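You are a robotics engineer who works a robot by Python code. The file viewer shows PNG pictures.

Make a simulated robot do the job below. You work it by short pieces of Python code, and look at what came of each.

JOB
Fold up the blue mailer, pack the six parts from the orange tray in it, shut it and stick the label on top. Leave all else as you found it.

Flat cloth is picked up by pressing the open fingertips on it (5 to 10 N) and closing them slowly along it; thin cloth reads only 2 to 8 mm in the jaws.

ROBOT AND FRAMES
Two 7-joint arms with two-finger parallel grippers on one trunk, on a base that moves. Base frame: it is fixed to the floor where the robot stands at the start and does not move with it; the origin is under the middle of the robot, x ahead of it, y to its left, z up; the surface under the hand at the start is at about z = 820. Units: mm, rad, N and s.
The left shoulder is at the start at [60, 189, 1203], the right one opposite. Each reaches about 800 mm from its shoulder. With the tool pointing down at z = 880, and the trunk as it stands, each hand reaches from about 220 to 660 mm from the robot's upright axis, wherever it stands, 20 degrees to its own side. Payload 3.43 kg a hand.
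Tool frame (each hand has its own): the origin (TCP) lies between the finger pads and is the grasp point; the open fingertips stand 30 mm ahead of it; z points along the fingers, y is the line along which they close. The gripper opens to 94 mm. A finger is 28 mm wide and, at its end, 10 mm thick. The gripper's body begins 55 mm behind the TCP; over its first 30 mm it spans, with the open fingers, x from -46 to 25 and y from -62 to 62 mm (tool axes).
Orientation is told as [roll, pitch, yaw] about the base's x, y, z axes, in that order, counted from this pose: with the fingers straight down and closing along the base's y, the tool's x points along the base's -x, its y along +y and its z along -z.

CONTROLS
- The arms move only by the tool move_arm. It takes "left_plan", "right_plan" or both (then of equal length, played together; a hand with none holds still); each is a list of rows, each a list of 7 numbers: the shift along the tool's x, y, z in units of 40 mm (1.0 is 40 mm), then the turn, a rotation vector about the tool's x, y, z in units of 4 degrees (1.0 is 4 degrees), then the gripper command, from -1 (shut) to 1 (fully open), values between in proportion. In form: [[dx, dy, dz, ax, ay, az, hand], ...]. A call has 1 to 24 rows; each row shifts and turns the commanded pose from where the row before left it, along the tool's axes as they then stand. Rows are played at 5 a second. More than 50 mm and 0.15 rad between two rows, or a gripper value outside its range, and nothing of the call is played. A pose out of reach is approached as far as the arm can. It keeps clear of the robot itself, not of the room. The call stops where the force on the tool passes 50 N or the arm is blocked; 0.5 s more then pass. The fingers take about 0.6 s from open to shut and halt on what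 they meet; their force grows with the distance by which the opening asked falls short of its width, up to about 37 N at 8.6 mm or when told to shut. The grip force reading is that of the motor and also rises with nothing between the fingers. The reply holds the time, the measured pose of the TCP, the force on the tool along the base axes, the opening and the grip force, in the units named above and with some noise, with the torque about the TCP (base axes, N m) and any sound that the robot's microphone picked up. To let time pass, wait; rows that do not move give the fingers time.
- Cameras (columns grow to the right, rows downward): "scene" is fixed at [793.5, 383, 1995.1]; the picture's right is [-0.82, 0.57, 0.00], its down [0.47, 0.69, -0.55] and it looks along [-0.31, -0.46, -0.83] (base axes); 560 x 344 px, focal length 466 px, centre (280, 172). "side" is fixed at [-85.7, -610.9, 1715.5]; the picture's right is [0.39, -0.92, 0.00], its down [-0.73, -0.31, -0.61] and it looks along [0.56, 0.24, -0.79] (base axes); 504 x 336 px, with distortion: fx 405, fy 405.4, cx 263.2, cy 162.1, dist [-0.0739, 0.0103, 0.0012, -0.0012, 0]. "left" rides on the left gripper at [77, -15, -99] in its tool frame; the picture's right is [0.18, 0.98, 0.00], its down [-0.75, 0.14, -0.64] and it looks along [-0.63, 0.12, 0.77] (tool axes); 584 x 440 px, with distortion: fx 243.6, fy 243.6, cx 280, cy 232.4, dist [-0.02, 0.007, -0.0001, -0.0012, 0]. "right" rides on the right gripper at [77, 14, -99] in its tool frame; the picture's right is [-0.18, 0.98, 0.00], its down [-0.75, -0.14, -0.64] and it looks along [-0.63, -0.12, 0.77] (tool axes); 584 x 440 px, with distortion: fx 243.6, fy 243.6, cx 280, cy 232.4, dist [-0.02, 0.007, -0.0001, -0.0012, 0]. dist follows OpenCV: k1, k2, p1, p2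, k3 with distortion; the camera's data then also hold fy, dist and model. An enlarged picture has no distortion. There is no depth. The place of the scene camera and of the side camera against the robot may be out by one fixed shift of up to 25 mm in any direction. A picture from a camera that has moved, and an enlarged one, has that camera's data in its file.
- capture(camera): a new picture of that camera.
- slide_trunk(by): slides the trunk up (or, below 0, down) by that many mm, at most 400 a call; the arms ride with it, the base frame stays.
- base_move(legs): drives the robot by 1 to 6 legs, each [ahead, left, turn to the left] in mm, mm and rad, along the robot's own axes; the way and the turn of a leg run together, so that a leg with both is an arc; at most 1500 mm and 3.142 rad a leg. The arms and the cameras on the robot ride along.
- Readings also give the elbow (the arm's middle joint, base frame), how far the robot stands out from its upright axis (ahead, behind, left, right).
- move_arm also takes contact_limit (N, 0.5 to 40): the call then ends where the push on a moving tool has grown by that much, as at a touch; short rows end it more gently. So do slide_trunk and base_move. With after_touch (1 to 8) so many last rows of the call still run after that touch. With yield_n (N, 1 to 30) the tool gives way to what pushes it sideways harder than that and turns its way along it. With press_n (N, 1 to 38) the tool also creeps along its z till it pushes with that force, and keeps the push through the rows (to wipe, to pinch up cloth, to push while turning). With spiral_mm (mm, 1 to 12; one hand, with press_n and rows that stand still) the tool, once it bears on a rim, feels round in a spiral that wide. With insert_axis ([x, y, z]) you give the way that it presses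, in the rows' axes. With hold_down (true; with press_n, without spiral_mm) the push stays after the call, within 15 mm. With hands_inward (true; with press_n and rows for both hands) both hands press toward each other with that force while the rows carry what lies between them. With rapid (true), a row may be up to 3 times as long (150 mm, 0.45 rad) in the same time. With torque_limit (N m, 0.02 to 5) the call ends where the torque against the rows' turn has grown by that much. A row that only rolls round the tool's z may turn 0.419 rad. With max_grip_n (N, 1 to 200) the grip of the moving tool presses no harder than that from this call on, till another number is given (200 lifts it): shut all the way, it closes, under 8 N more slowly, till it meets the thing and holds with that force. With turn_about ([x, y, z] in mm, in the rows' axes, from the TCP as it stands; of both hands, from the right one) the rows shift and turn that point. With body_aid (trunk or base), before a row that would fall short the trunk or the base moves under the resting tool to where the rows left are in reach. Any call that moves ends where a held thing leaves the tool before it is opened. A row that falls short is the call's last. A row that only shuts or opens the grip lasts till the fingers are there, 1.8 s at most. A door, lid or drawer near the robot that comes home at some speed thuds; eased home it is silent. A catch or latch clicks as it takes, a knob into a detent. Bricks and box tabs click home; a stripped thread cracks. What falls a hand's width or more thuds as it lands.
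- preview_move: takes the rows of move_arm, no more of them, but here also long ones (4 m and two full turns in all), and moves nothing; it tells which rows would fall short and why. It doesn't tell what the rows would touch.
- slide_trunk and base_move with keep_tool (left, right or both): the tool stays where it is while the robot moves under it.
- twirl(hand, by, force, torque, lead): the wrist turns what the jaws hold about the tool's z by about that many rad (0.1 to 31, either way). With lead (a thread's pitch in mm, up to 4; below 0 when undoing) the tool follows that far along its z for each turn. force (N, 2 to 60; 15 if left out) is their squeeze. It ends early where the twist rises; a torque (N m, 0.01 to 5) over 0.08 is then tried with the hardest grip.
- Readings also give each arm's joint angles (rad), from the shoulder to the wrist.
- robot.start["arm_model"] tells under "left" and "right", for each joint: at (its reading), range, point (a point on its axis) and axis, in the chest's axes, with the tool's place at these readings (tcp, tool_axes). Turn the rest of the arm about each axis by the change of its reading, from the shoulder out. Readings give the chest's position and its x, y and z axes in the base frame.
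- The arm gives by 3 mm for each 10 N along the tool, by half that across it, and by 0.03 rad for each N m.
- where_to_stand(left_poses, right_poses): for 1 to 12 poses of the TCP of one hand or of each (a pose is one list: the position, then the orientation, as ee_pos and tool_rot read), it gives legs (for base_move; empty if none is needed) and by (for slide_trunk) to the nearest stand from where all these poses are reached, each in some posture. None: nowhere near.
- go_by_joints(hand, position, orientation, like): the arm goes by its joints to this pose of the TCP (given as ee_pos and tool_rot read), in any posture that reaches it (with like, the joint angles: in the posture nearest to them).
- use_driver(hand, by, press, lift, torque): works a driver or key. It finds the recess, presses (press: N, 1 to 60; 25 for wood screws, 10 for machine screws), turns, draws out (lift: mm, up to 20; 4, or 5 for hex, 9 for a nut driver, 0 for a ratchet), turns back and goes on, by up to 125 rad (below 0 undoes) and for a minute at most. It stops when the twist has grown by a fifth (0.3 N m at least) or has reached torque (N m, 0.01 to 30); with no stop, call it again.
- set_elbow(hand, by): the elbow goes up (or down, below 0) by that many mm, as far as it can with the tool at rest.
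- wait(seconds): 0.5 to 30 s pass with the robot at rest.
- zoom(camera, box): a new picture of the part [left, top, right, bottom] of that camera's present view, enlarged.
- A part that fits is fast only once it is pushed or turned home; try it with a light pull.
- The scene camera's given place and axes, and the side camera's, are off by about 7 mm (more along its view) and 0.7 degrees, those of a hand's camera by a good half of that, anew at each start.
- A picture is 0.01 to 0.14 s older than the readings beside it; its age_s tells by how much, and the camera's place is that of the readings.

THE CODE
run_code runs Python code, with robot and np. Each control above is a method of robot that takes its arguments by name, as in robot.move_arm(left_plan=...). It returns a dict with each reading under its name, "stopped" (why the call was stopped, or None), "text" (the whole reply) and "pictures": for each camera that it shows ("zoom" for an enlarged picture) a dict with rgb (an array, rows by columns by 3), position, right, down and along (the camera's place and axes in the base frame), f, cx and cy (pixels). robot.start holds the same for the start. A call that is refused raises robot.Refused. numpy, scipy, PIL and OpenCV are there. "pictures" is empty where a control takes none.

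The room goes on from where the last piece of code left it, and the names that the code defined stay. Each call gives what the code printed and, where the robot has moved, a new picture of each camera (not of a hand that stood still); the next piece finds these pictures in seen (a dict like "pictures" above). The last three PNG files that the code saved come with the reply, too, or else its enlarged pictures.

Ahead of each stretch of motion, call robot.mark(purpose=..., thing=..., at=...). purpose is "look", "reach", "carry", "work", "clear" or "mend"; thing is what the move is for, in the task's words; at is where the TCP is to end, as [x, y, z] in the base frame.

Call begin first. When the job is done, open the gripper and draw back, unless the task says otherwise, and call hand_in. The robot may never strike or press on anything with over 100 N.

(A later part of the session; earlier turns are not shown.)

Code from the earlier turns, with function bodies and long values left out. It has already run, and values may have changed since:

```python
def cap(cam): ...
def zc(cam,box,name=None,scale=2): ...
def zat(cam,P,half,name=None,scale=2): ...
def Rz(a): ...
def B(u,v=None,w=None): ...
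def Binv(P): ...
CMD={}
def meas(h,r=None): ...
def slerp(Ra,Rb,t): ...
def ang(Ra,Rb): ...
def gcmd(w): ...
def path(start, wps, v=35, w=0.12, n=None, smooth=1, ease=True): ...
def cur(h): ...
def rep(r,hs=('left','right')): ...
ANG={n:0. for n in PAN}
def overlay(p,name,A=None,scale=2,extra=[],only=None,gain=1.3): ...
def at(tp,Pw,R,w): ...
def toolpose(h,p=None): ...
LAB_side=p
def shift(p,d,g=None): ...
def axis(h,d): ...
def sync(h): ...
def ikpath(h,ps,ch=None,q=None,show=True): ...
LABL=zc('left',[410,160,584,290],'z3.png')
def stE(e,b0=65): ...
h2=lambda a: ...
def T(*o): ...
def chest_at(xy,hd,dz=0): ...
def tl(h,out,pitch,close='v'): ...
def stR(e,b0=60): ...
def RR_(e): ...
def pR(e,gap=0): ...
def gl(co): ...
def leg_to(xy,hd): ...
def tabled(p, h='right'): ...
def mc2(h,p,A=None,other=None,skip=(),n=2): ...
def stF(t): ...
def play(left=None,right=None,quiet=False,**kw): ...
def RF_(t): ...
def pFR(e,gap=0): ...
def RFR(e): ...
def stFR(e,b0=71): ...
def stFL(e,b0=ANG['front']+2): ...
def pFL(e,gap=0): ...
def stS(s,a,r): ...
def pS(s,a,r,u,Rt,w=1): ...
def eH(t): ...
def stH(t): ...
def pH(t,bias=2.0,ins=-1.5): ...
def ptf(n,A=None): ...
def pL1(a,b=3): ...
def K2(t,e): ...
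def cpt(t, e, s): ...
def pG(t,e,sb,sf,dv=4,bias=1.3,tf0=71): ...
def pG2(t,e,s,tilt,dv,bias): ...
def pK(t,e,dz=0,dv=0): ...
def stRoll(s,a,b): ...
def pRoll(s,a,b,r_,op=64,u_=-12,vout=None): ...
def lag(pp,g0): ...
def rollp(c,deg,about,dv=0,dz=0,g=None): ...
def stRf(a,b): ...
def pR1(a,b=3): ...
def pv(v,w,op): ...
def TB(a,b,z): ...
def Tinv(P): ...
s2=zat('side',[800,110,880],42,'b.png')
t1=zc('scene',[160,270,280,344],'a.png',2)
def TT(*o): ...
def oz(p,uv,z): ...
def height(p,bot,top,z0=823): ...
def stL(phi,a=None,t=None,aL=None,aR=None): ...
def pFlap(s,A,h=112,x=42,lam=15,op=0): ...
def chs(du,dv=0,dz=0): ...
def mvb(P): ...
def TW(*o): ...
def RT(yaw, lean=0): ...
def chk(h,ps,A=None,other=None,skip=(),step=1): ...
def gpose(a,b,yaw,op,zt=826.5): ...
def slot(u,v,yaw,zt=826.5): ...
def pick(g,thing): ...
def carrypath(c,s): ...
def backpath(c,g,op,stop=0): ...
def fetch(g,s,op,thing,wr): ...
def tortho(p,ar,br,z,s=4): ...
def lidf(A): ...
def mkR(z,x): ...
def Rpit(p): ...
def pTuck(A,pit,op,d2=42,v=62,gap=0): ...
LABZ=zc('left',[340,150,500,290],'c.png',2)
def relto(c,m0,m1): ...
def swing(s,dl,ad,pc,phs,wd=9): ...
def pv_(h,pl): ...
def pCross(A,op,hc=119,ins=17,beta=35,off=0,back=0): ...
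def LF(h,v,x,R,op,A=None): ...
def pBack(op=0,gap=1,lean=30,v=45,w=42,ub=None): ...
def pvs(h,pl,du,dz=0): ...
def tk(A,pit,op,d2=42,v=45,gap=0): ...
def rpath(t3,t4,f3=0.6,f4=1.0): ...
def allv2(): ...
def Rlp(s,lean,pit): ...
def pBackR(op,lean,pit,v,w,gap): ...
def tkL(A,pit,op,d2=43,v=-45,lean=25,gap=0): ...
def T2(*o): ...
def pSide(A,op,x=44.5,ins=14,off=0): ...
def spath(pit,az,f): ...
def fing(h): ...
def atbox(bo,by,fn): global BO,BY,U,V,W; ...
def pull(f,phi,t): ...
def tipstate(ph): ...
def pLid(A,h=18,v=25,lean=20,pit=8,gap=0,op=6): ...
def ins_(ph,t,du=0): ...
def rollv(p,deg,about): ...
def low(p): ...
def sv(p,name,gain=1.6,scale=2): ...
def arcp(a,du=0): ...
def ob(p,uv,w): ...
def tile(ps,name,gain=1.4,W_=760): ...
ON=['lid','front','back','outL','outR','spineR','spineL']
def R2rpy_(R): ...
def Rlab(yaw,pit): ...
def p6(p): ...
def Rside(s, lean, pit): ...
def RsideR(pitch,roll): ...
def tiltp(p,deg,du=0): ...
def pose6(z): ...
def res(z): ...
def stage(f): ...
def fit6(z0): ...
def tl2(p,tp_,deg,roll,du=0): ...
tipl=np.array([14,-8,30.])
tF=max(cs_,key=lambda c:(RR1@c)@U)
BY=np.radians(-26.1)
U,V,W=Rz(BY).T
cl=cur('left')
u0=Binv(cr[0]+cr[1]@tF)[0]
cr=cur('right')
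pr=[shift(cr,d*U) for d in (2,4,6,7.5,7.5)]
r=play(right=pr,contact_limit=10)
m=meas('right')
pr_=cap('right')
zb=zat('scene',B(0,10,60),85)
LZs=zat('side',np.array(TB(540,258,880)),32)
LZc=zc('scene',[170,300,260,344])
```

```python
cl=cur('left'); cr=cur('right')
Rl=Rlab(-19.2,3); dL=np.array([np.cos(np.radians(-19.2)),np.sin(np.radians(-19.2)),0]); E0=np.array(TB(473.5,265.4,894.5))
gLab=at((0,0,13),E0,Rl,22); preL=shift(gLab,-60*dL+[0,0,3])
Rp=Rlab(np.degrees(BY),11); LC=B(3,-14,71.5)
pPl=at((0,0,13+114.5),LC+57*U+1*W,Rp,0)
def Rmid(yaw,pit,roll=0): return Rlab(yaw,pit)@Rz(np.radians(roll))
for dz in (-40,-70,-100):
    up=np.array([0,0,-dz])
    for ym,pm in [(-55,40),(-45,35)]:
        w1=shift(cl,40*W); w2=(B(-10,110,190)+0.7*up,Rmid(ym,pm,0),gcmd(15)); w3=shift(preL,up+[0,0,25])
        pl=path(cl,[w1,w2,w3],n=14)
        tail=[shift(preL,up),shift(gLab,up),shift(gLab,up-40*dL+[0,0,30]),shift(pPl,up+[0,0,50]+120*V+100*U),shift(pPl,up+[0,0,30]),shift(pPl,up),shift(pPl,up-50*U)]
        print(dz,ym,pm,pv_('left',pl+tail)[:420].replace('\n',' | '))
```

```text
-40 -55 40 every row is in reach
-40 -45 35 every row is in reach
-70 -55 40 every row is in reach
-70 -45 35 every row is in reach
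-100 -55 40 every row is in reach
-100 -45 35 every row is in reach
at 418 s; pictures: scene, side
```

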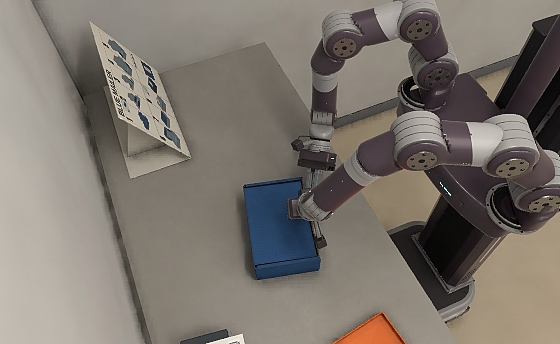

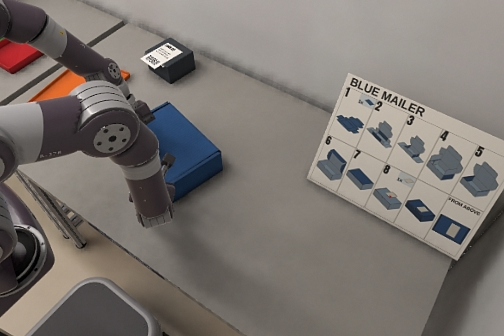

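```python
for dz in (0,20):
    up=np.array([0,0,-dz])
    w1=shift(cl,40*W); w2=(B(-10,130,170)+0.7*up,Rmid(-48,36,0),gcmd(15)); w3=shift(preL,up+[0,0,15])
    pl=path(cl,[w1,w2,w3],n=14)
    tail=[shift(preL,up),shift(gLab,up),shift(gLab,up-40*dL+[0,0,30]),shift(pPl,up+[0,0,50]+120*V+100*U),shift(pPl,up+[0,0,30]),shift(pPl,up),shift(pPl,up-50*U)]
    print(dz,pv_('left',pl+tail)[:520].replace('\n',' | '))
    if dz==0: o=ikpath('left',pl+tail)
```

```text
0 every row is in reach
   [-52.  -2. 124.] [-0.4   0.73  0.48  1.38 -2.22 -0.57  0.91] 0.0
   [-48.   8. 141.] [-0.39  0.65  0.51  1.42 -2.19 -0.52  0.84] 0.0
   [-43.  26. 149.] [-0.36  0.53  0.65  1.42 -2.05 -0.43  0.6 ] 0.0
   [-36.  47. 153.] [-0.33  0.38  0.87  1.33 -1.87 -0.37  0.33] 0.0
   [-30.  67. 157.] [-0.29  0.22  1.15  1.18 -1.69 -0.34  0.06] 0.0
   [-23.  88. 162.] [-0.25  0.08  1.42  1.   -1.53 -0.34 -0.18] 0.0
   [-17. 108. 166.] [-0.2  -0.01  1.63  0.85 -1.35 -0.36 -0.46] 0.0
   [ -9. 131. 165.] [-0.14  0.02  1.63  0.87 -1.04 -0.46 -0.89] 0.0
   [  1. 160. 156.] [-0.09  0.12  1.63  0.84 -0.76 -0.57 -1.16] 0.0
   [ 13. 193. 142.] [-0.03  0.26  1.63  0.75 -0.59 -0.7  -1.31] 0.0
   [ 25. 226. 127.] [ 0.01  0.44  1.61  0.62 -0.48 -0.81 -1.38] 0.0
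   [ 36. 259. 113.] [ 0.05  0.65  1.54  0.49 -0.39 -0.92 -1.43] 0.0
   [ 47. 287. 100.] [ 0.08  0.86  1.44  0.38 -0.29 -1.02 -1.45] 0.0
   [ 54. 308.  91.] [ 0.1   1.    1.35  0.31 -0.26 -1.05 -1.45] 0.0
   [ 54. 308.  76.] [ 0.1   1.08  1.31  0.29 -0.26 -1.06 -1.45] 0.0
   [114. 315.  73.] [ 0.07  1.33  0.98  0.21 -0.25 -0.9  -1.42] 0.0
   [ 74. 310. 103.] [ 0.09  1.01  1.27  0.35 -0.25 -1.01 -1.45] 0.0
   [ 35. 106. 147.] [-0.39  0.48  1.51  0.76  0.17 -0.98 -1.64] 0.0
   [-65. -14. 127.] [-0.87  0.42  1.6   0.88  0.66 -1.18 -1.72] 0.0
   [-65. -14.  97.] [-0.87  0.58  1.57  0.79  0.65 -1.21 -1.7 ] 0.0
   [-115.  -14.   97.] [-0.98  0.5   1.63  0.92  0.75 -1.31 -1.64] 0.0
20 every row is in reach
at 418 s; pictures: scene, side
```

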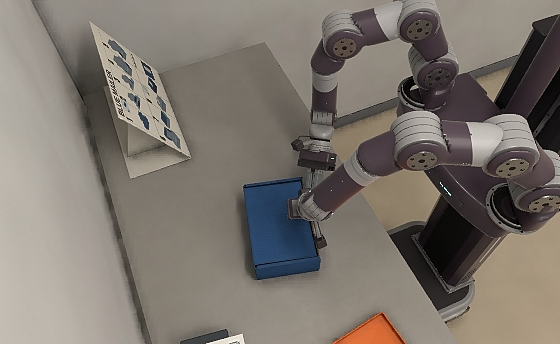

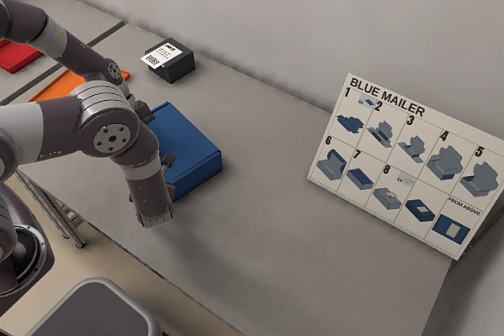

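```python
RP=Rz(np.radians(-5))@RsideR(60,-4); tP=np.array([-14,0,30.]); print((Rz(BY).T@RP).round(2))
pHold=at(tP,LC+52*U,RP,0); pWait=shift(pHold,-85*V+55*W-10*U,gcmd(2))
wr=[shift(cr,-16*U+2*W),(cr[0]-20*U-14*V+55*W,slerp(cr[1],RP,0.25),cr[2]),(pWait[0]-70*U+10*W,slerp(cr[1],RP,0.7),gcmd(3)),pWait]
w1=shift(cl,40*W); w2=(B(-10,130,170),Rmid(-48,36,0),gcmd(15)); w3=shift(preL,[0,0,14])
pl=[cl,cl]+path(cl,[w1,w2,w3,shift(preL,[0,0,3])],v=32,w=0.1)
pr=path(cr,wr,n=14); pr+= [pr[-1]]*(len(pl)-len(pr))
print(len(pl),pv_('left',pl)[:200],pv_('right',pr[:14]+[pHold,shift(pHold,-100*U),shift(pHold,-100*U+25*V)])[:300])
print([mc2('right',p,other=q,n=1) for p,q in zip(pr,pl)]); print([mc2('left',p,n=1) for p in pl])
o=ikpath('right',[pr[4],pr[9],pWait,pHold,shift(pHold,-100*U)])
print(mc2('right',shift(pHold,3*W),other=pPl,n=4), mc2('left',pPl,n=4))
```

```text
[[ 0.11  0.99 -0.02]
 [ 0.86 -0.09  0.5 ]
 [ 0.5  -0.07 -0.86]]
22 every row is in reach every row is in reach
['f+/front -0', 'f+/front 6', 'f+/front 17', 'f+/front 26', 'f+/front 27', 'hands 80', 'hands 91', 'hands 104', 'hands 118', 'hands 131', 'table 134', 'table 131', 'table 129', 'table 127', 'table 127', 'table 127', 'table 127', 'table 127', 'table 127', 'table 127', 'table 127', 'table 127']
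['f-/lid -1', 'f-/lid -1', 'f-/lid 16', 'table 105', 'table 113', 'table 115', 'table 118', 'table 120', 'table 124', 'table 127', 'table 130', 'table 134', 'table 136', 'table 132', 'table 124', 'table 114', 'table 105', 'table 92', 'table 77', 'table 62', 'table 48', 'table 35']
   [-104. -102.  129.] [ 0.38  0.3   1.01  1.71 -1.6  -0.8  -2.59] 0.0
   [ -19. -102.  167.] [ 0.28  0.45  0.7   1.51 -2.11 -0.77 -2.17] 0.0
   [  47. -102.  159.] [ 0.24  0.7   0.51  1.24 -2.41 -0.86 -1.99] 0.0
   [ 57. -17. 104.] [ 0.06  0.89  0.48  1.1  -2.33 -0.76 -1.9 ] 0.0
   [-43. -17. 104.] [ 0.01  0.53  0.81  1.39 -2.05 -0.59 -2.21] 0.0
f+/lid 2 f-/lid 3 f+/back 19 F+/lid 23 f-/lid 11 F-/lid 11 F-/front 12 F-/tuck 13
at 418 s; pictures: scene, side
```

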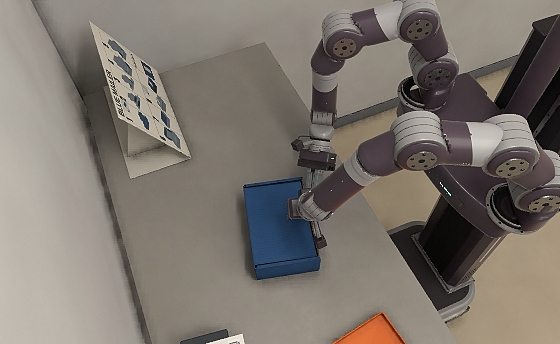

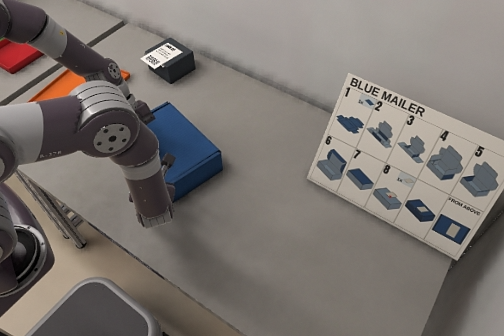

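```python
pl=[cl,cl]+path(cl,[w1,w2,shift(preL,[0,0,20]),shift(preL,[0,0,6])],v=32,w=0.1)
pr=pr[:14]+[pr[-1]]*(len(pl)-14)
robot.mark(purpose='reach',thing='label on its dispenser',at=[float(a) for a in gLab[0]])
r=play(left=pl,right=pr); sync('left'); sync('right')
print(CMD['left'][0]-preL[0], np.degrees(ang(CMD['left'][1],preL[1])))
pl_=cap('left'); LQ=np.array([TB(478.9,302.7,894.5),TB(468.1,228.1,894.5),TB(581.5,212.2,894.5),TB(592.2,287.2,894.5)])
overlay(pl_,'a.png',only=[],extra=[LQ]+fing('left'),gain=1.1)
zb=zat('scene',B(0,10,60),85); overlay(zb,'b.png',only=ON)
LZs=zat('side',np.array(TB(480,258,880)),45); overlay(LZs,'c.png',only=[],extra=[LQ]+fing('left'),gain=1.1)
```

```text
t 423.3 stopped: None {"left joints allow a turn about the tool's z of": [1.571, -4.538], "right joints allow a turn about the tool's z of": [5.061, -1.047], 'stops so far': '3, the hardest at 70 N'}
  left P [656.7 150.2 896.5] cmd-P [ 0.55 -0.66  7.68] dR 0.6 F [-0.6, -0.3, 1.2] T [0.02, -0.01, 0.01] w 22.3 0.1 q [ 0.1   1.04  1.23  0.48 -0.26 -1.13 -1.48]
  right P [ 470.7 -210.1  983.6] cmd-P [-0.06 -5.25 -2.1 ] dR 0.2 F [0.6, -0.4, -0.2] T [-0.02, -0.03, -0.01] w 4.3 0.1 q [ 0.23  0.7   0.43  1.34 -2.4  -0.84 -2.01]
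[-0.63  0.92 -2.06] 0.631946271918865
at 423 s; pictures: scene, right, left, side, a.png, b.png, c.png
```

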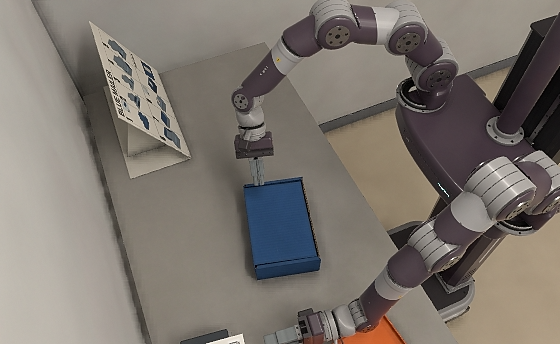

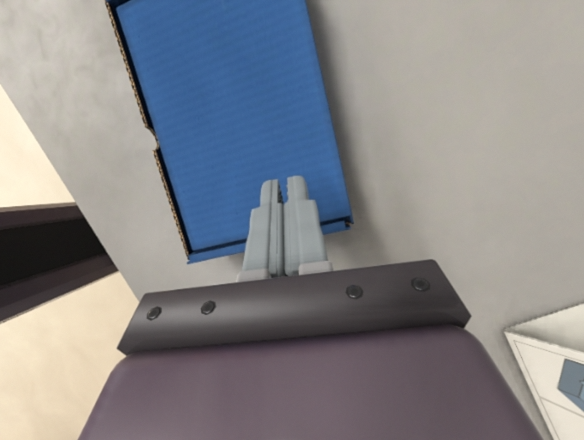

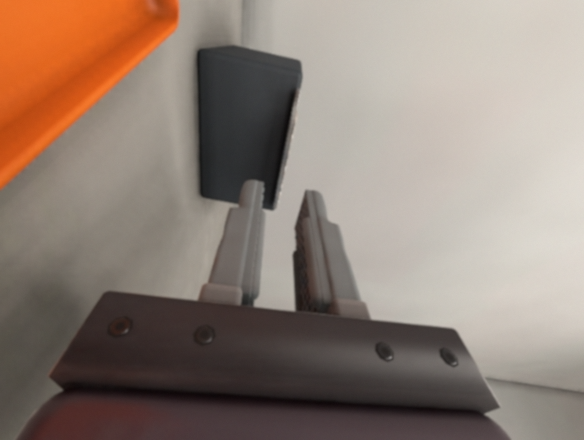

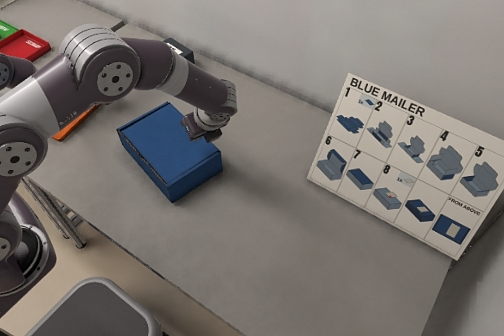

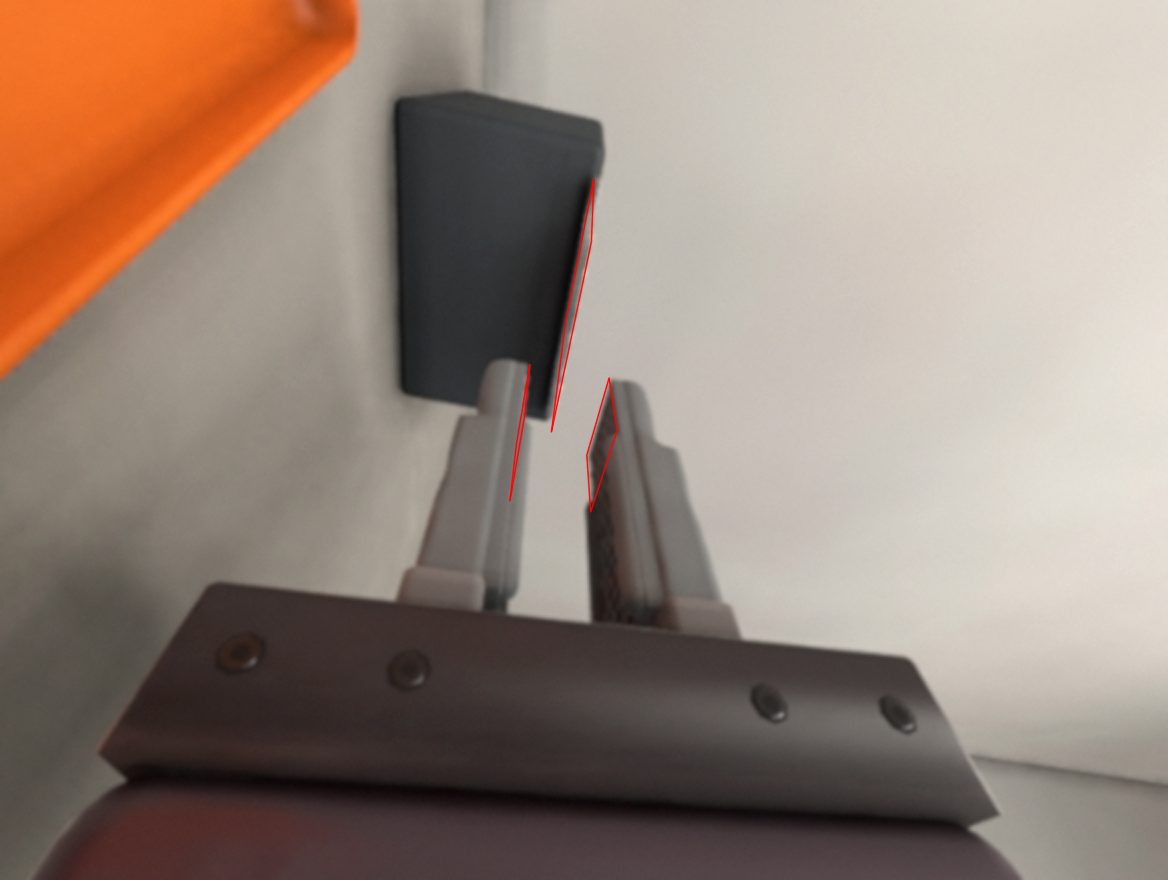

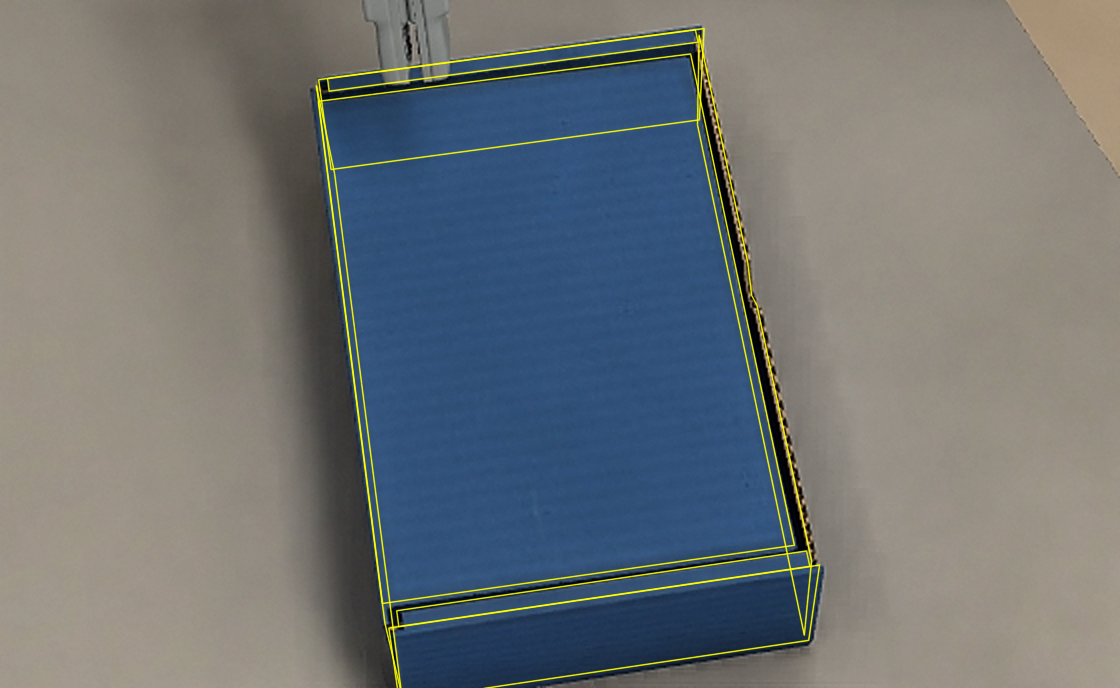

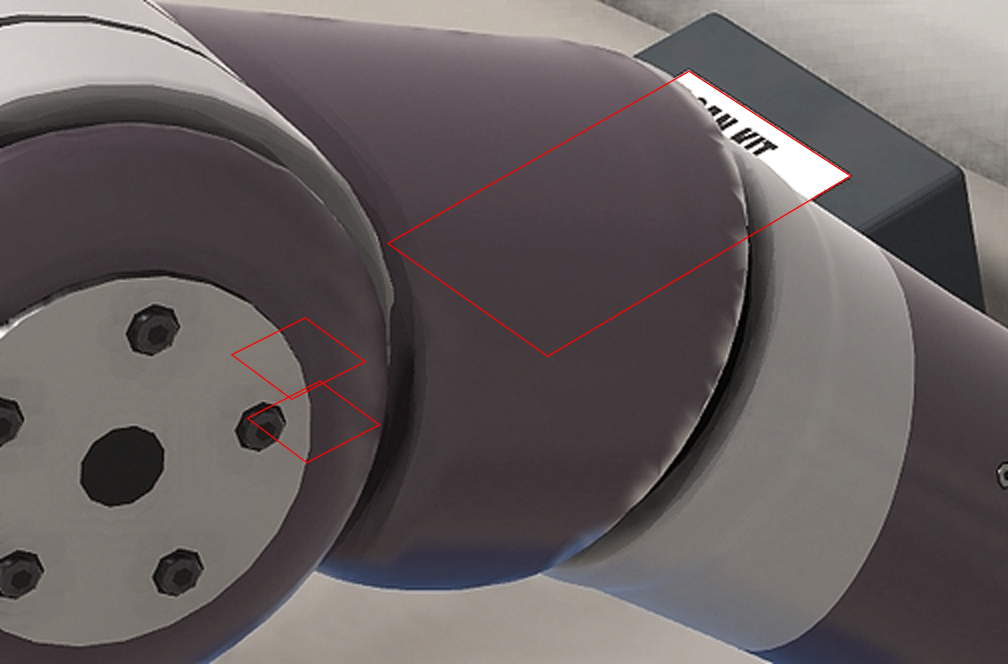

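```python
zl=zc('left',[200,70,400,240]); overlay(zl,'a.png',only=[],extra=[LQ]+fing('left'),gain=1.2); sv(zl,'b.png',1.3)
zs=zc('scene',[190,290,310,344]); overlay(zs,'c.png',only=[],extra=[LQ]+fing('left'),gain=1.0)
```

```text
at 423 s; pictures: a.png, b.png, c.png
```

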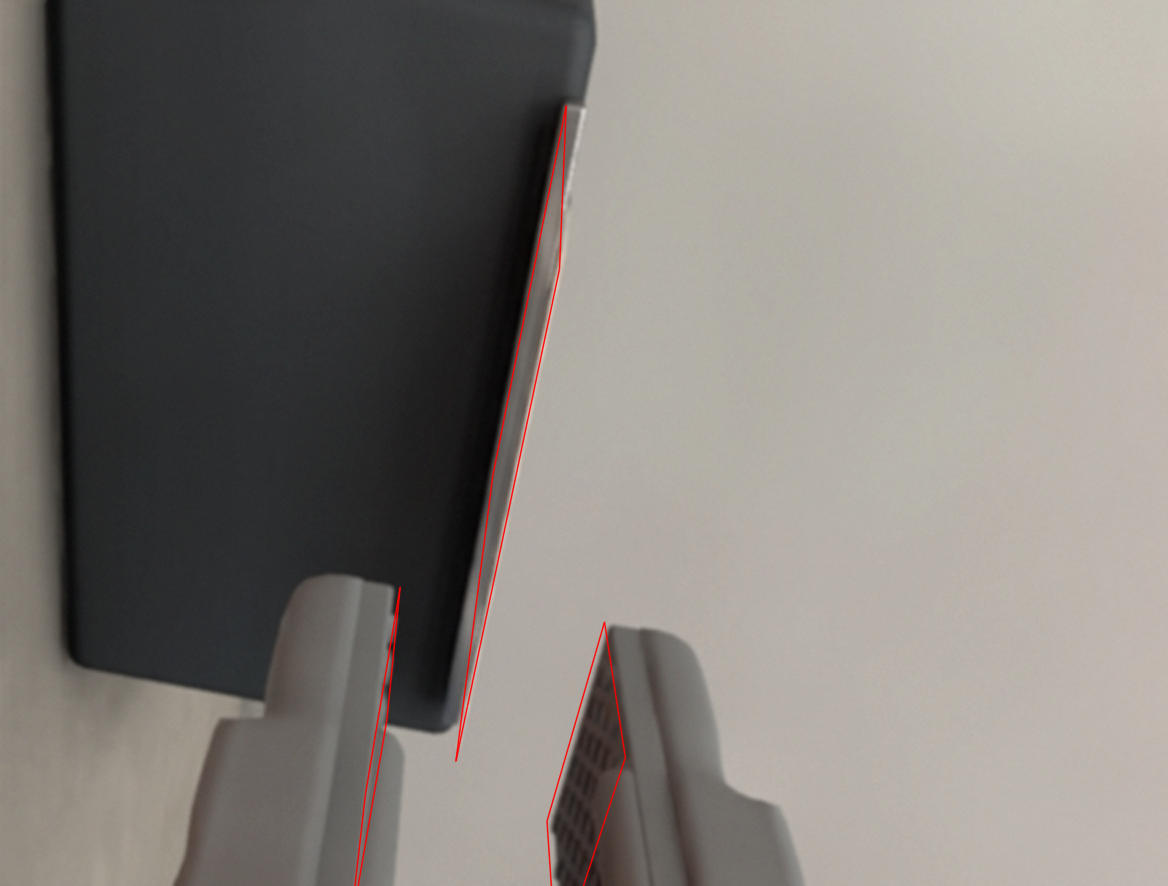

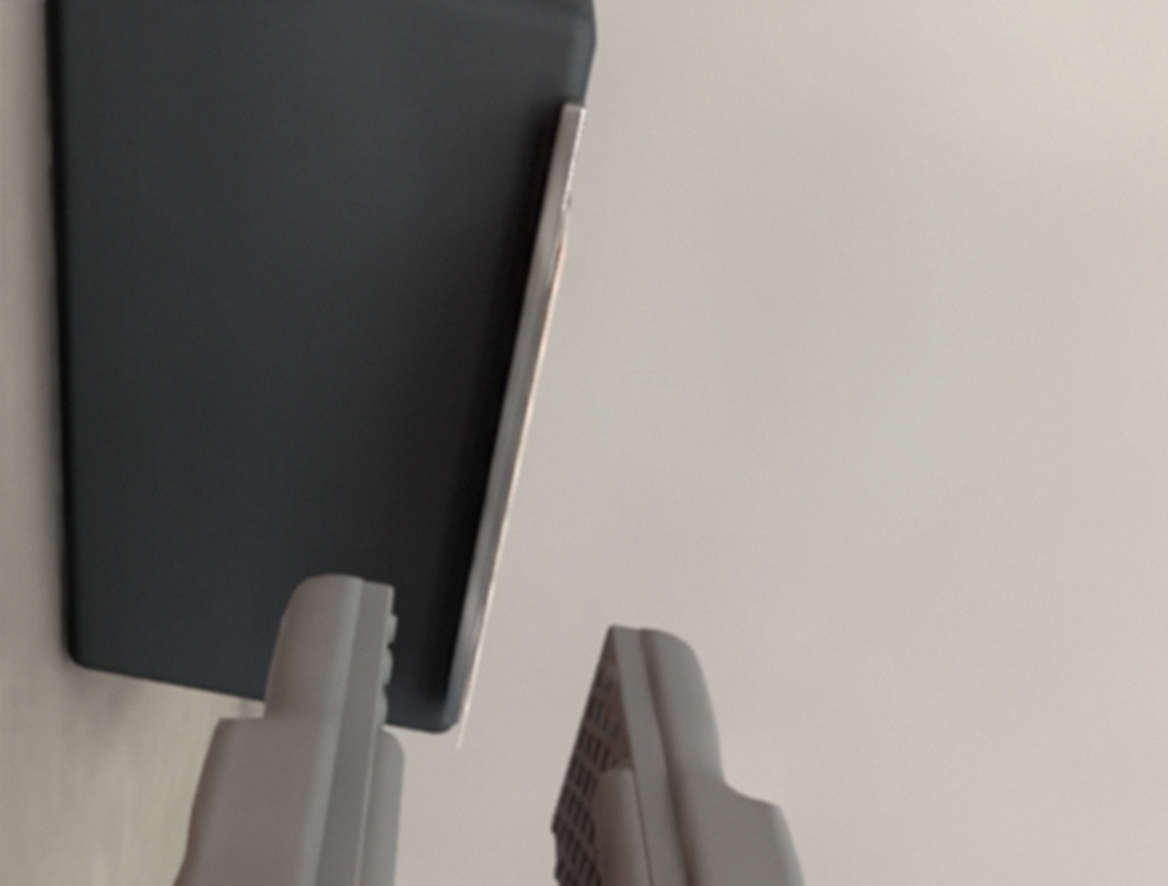

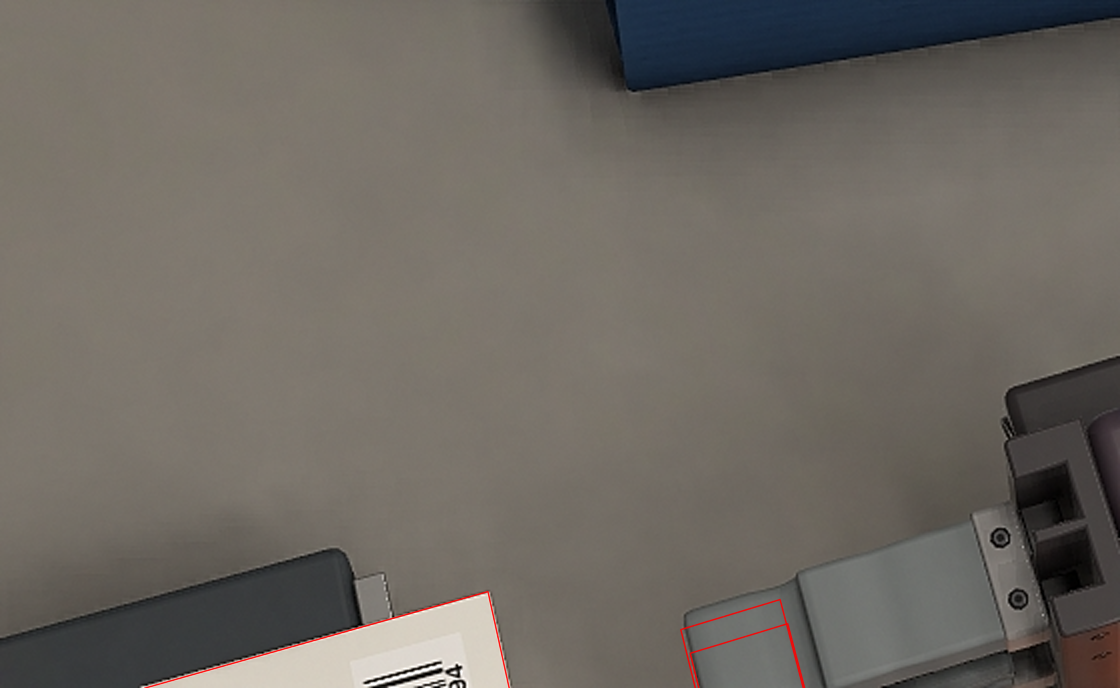

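```python
Rl=Rlab(-19.2,1.5); E0=np.array(TB(473.5,265.4,895.3)); gLab=at((0,0,13),E0,Rl,12)
cl=cur('left'); pl=path(cl,[shift(gLab,-25*dL,gcmd(18)),gLab],v=18)
print(len(pl),pv_('left',pl)[:200],mc2('left',gLab))
robot.mark(purpose='reach',thing='label: its overhanging end',at=[float(a) for a in gLab[0]])
r=play(left=pl,contact_limit=6)
m=meas('left'); print((m[0]-gLab[0]),toolpose('left')[0]-gLab[0],np.degrees(np.arcsin(m[1][2])))
zl=zc('left',[200,90,400,260]); overlay(zl,'a.png',only=[],extra=[LQ]+fing('left'),gain=1.2); sv(zl,'b.png',1.3)
zs=zc('scene',[200,305,290,344]); overlay(zs,'c.png',only=[],extra=[LQ]+fing('left'),gain=1.0)
```

```text
5 every row is in reach table 27
t 426.2 stopped: None {"left joints allow a turn about the tool's z of": [1.571, -4.363], 'stops so far': '3, the hardest at 70 N'}
  left P [713.7 129.1 897.2] cmd-P [ 0.2   0.72 -1.56] dR 0.4 F [0.4, -0.1, -0.2] T [-0.01, 0.01, 0.01] w 11.9 0.0 q [ 0.07  1.3   0.94  0.34 -0.24 -0.99 -1.44]
[-0.2  -0.72  1.56] [-0.12  0.32  1.3 ] [-0.23 88.62 -1.36]
at 426 s; pictures: scene, left, side, a.png, b.png, c.png
```

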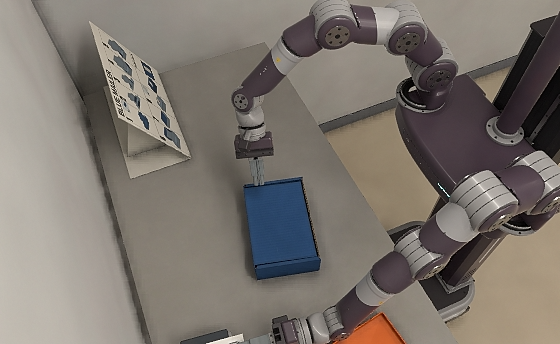

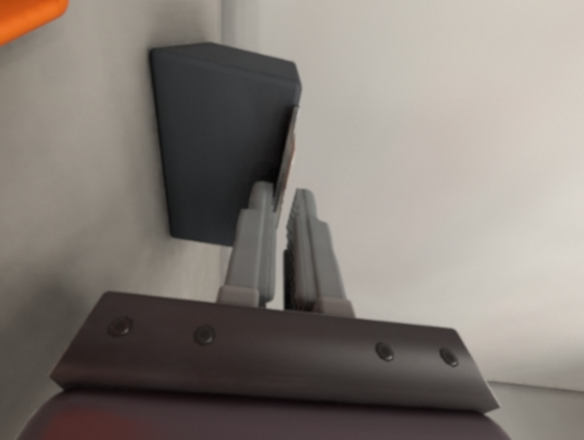

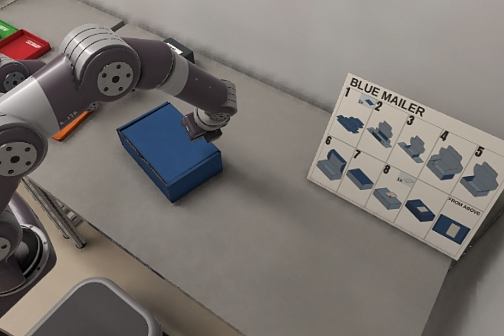

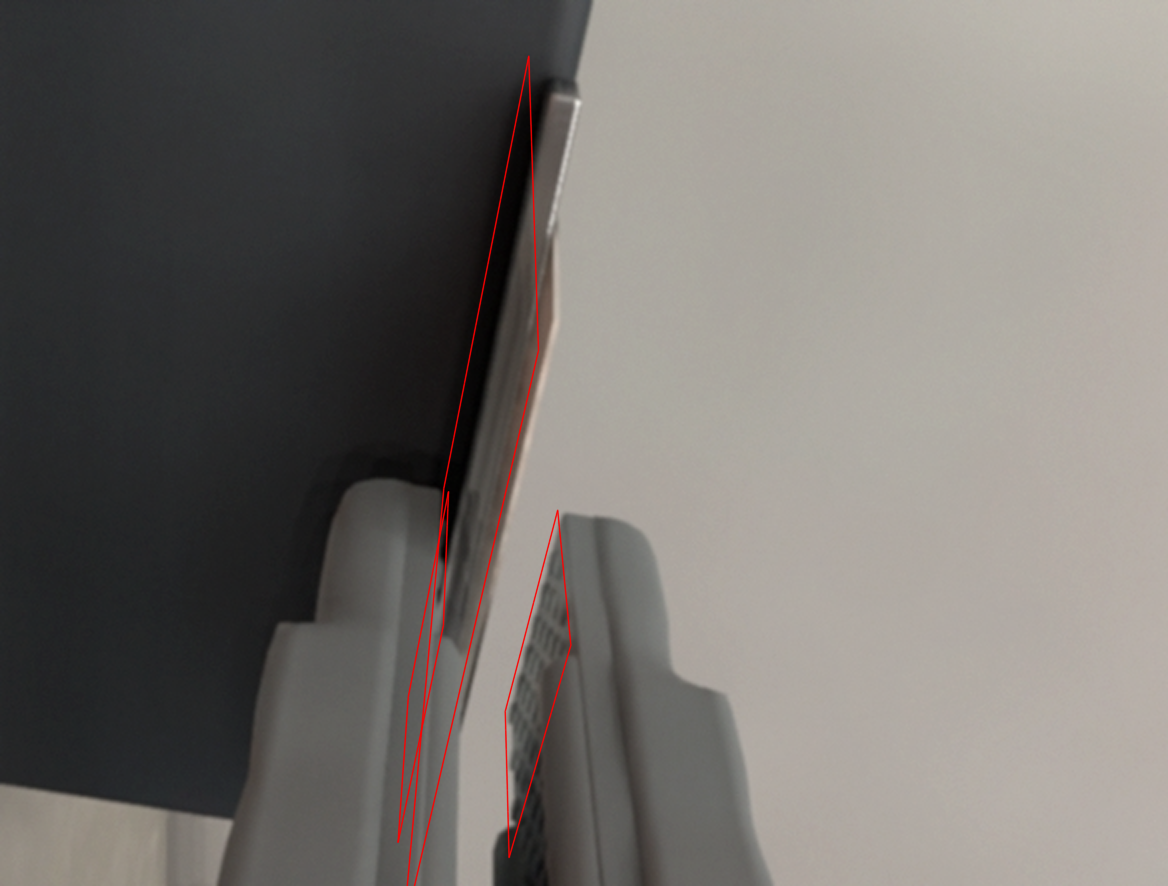

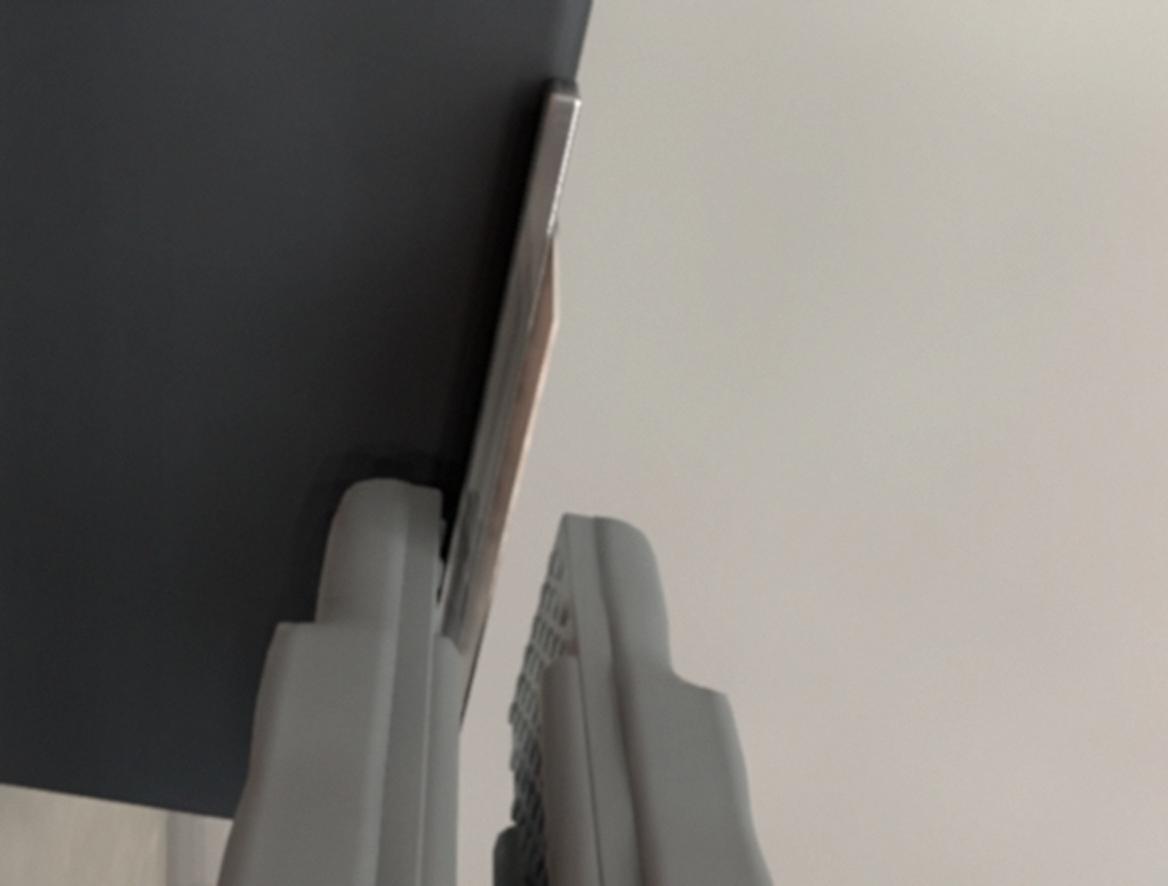

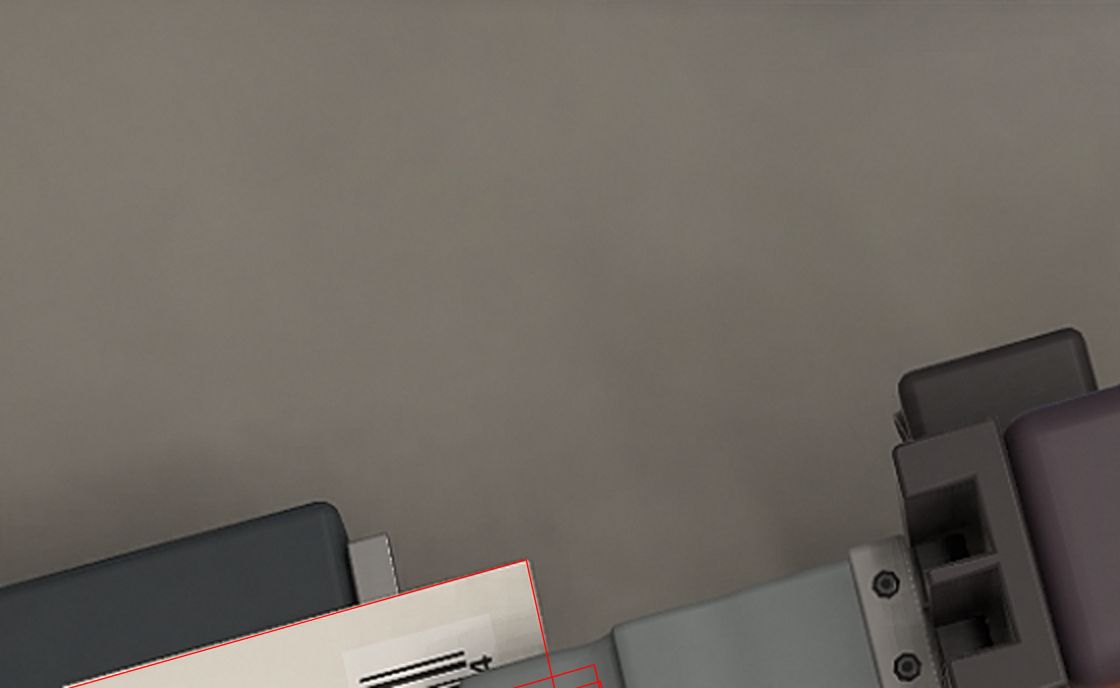

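```python
cl=cur('left'); g1=shift(cl,[0,0,-0.6],-1)
robot.mark(purpose='reach',thing='label: pinch its end',at=[float(a) for a in g1[0]])
r=play(left=[g1,g1],max_grip_n=20)
zl=zc('left',[200,90,400,260]); sv(zl,'a.png',1.3)
pl=[shift(g1,-2*dL+[0,0,1]),shift(g1,-6*dL+[0,0,3]),shift(g1,-12*dL+[0,0,6]),shift(g1,-20*dL+[0,0,11]),shift(g1,-30*dL+[0,0,18])]
robot.mark(purpose='carry',thing='label: peel it off the dispenser',at=[float(a) for a in pl[-1][0]])
r=play(left=pl,contact_limit=10)
zl=zc('left',[200,60,400,260]); sv(zl,'b.png',1.3)
zs=zc('scene',[175,290,290,344]); overlay(zs,'c.png',only=[],extra=[LQ]+fing('left'),gain=1.0)
```

```text
t 427.0 stopped: None {"left joints allow a turn about the tool's z of": [1.571, -4.363], 'stops so far': '3, the hardest at 70 N'}
  left P [715.4 128.7 896.4] cmd-P [-1.5   1.12 -1.36] dR 0.5 F [-0.4, 0.6, 2.6] T [0.01, -0.15, 0.01] w 0.6 3.9 q [ 0.07  1.31  0.93  0.33 -0.24 -0.99 -1.44]
t 429.1 stopped: None {"left joints allow a turn about the tool's z of": [1.571, -4.363], 'stops so far': '3, the hardest at 70 N'}
  left P [684.8 138.4 911.6] cmd-P [0.77 1.28 1.44] dR 0.4 F [-0.3, 0.2, -0.2] T [-0.02, -0.01, 0.04] w 0.6 3.9 q [ 0.08  1.1   1.13  0.44 -0.24 -1.08 -1.46]
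at 429 s; pictures: scene, left, side, a.png, b.png, c.png
```

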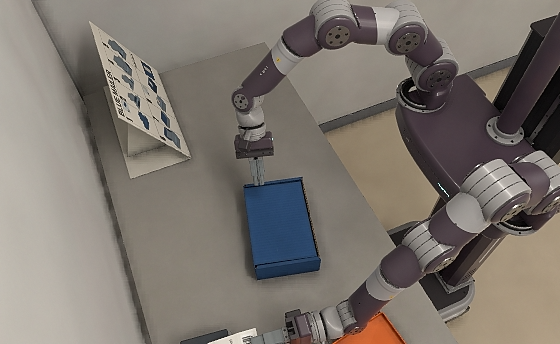

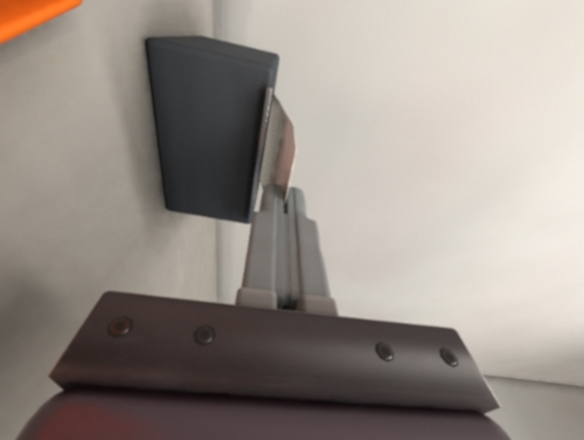

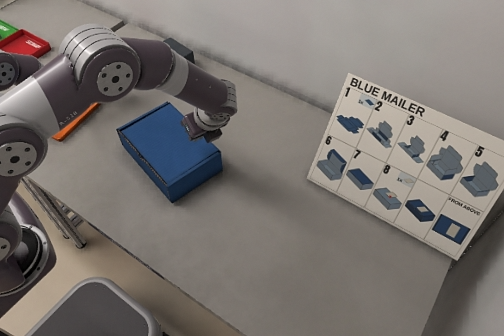

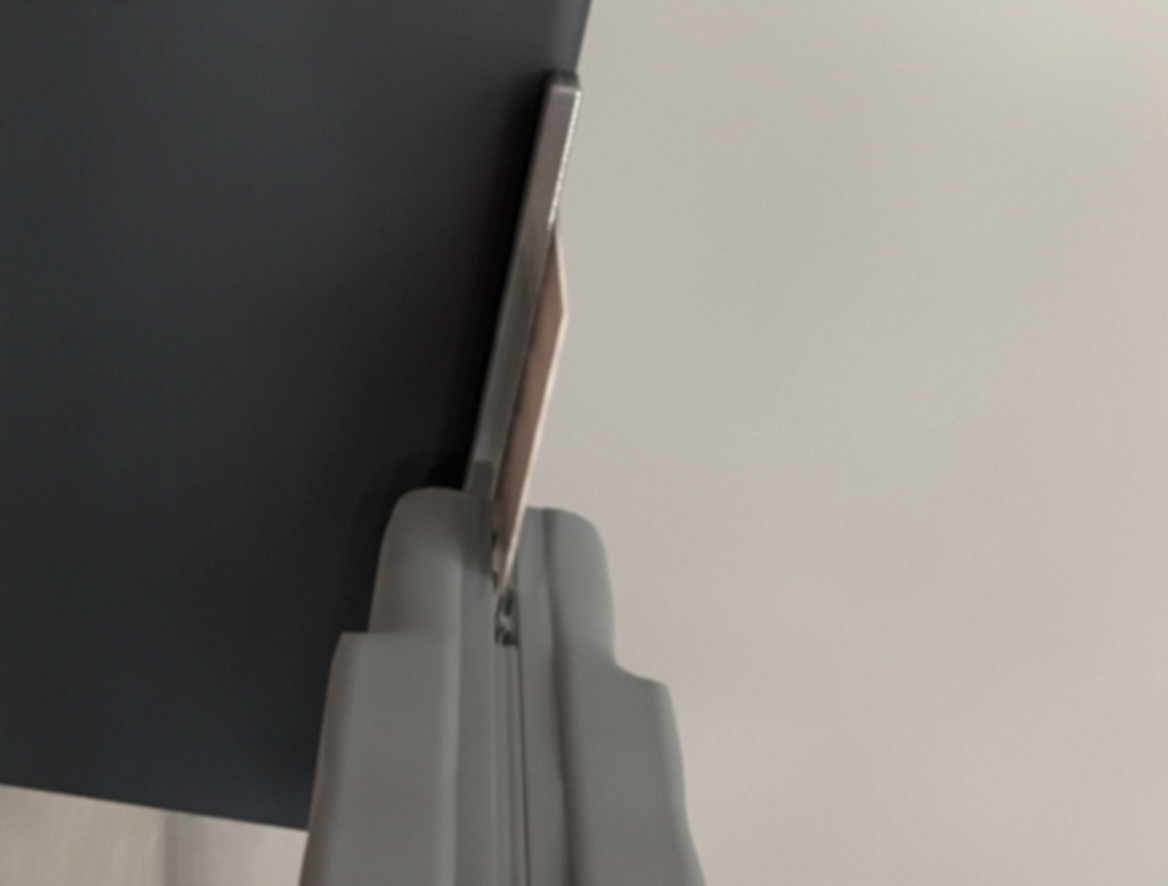

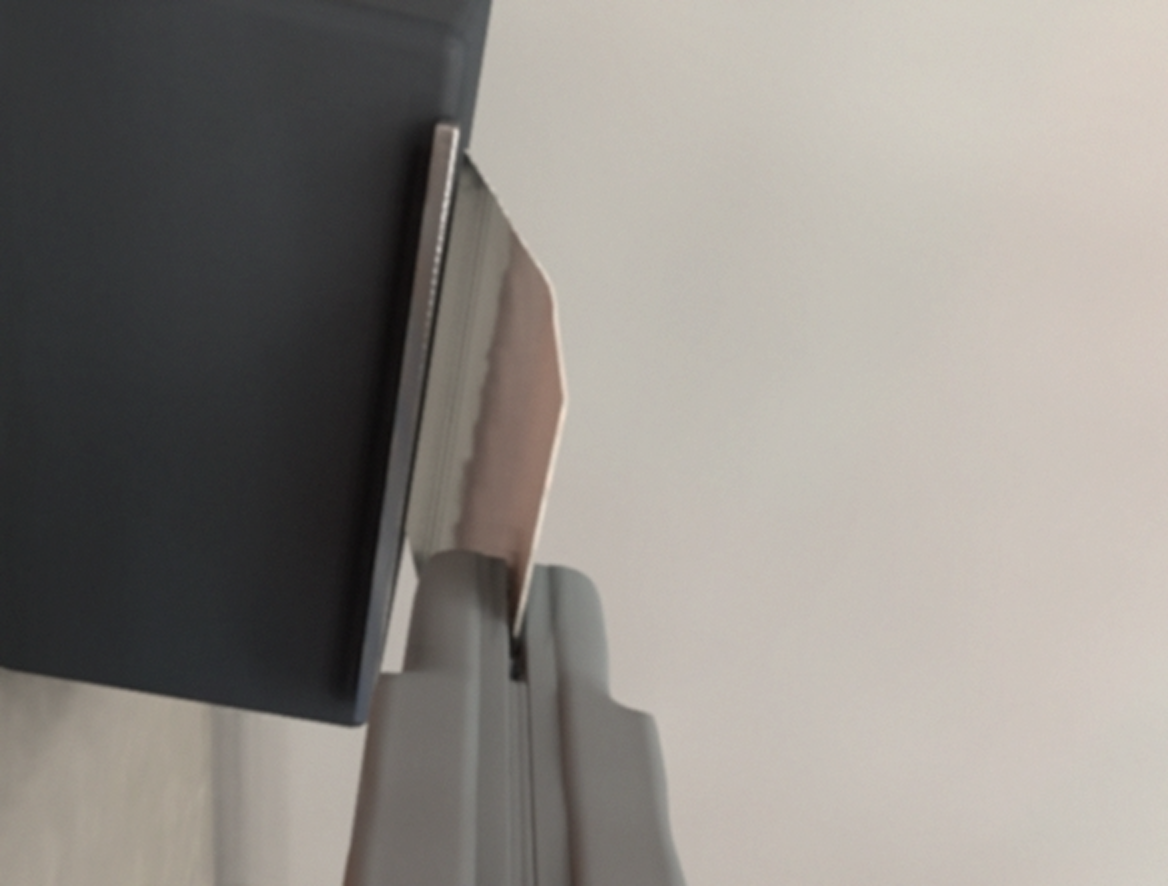

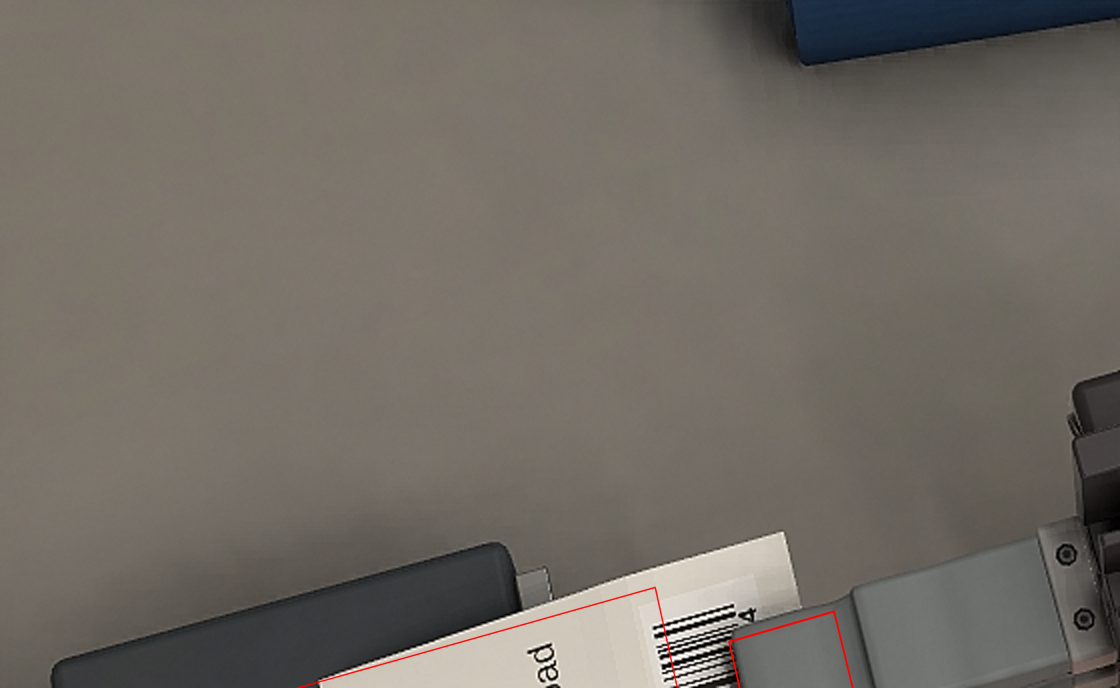

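```python
cl=cur('left'); Rp0=Rlab(np.degrees(BY),3)
over=at((0,0,13),B(-48,-14,165),Rp0,0)
pl=path(cl,[shift(cl,-22*dL+[0,0,45]),(cl[0]-50*dL+[0,0,80]-40*V,slerp(cl[1],Rp0,0.3),-1),(over[0]+60*V+10*U+4*W,Rp0,-1),(over[0],Rp0,-1)],v=26)
print(len(pl),pv_('left',pl)[:200]); chk('left',pl,None,cur('right'))
robot.mark(purpose='carry',thing='label to the lid of the blue mailer',at=[float(a) for a in over[0]])
r=play(left=pl); sync('left')
zl=zc('left',[130,60,380,260]); sv(zl,'a.png',1.3)
zs=zat('scene',B(0,-14,120),55); sv(zs,'b.png',1.1); pr_=cap('right'); sv(pr_,'c.png',1.0)
```

```text
17 every row is in reach
left clearances {'hands': (79.0, 16)}
t 433.6 stopped: None {"left joints allow a turn about the tool's z of": [1.396, -4.712], 'stops so far': '3, the hardest at 70 N'}
  left P [411.3 -88.6 987. ] cmd-P [ 1.08 -0.14  0.78] dR 0.4 F [-0.2, -0.1, -1.2] T [-0.01, 0.01, -0.01] w 0.6 3.7 q [-0.88  0.49  1.38  1.13  0.64 -1.41 -1.65]
at 434 s; pictures: scene, left, side, a.png, b.png, c.png
```

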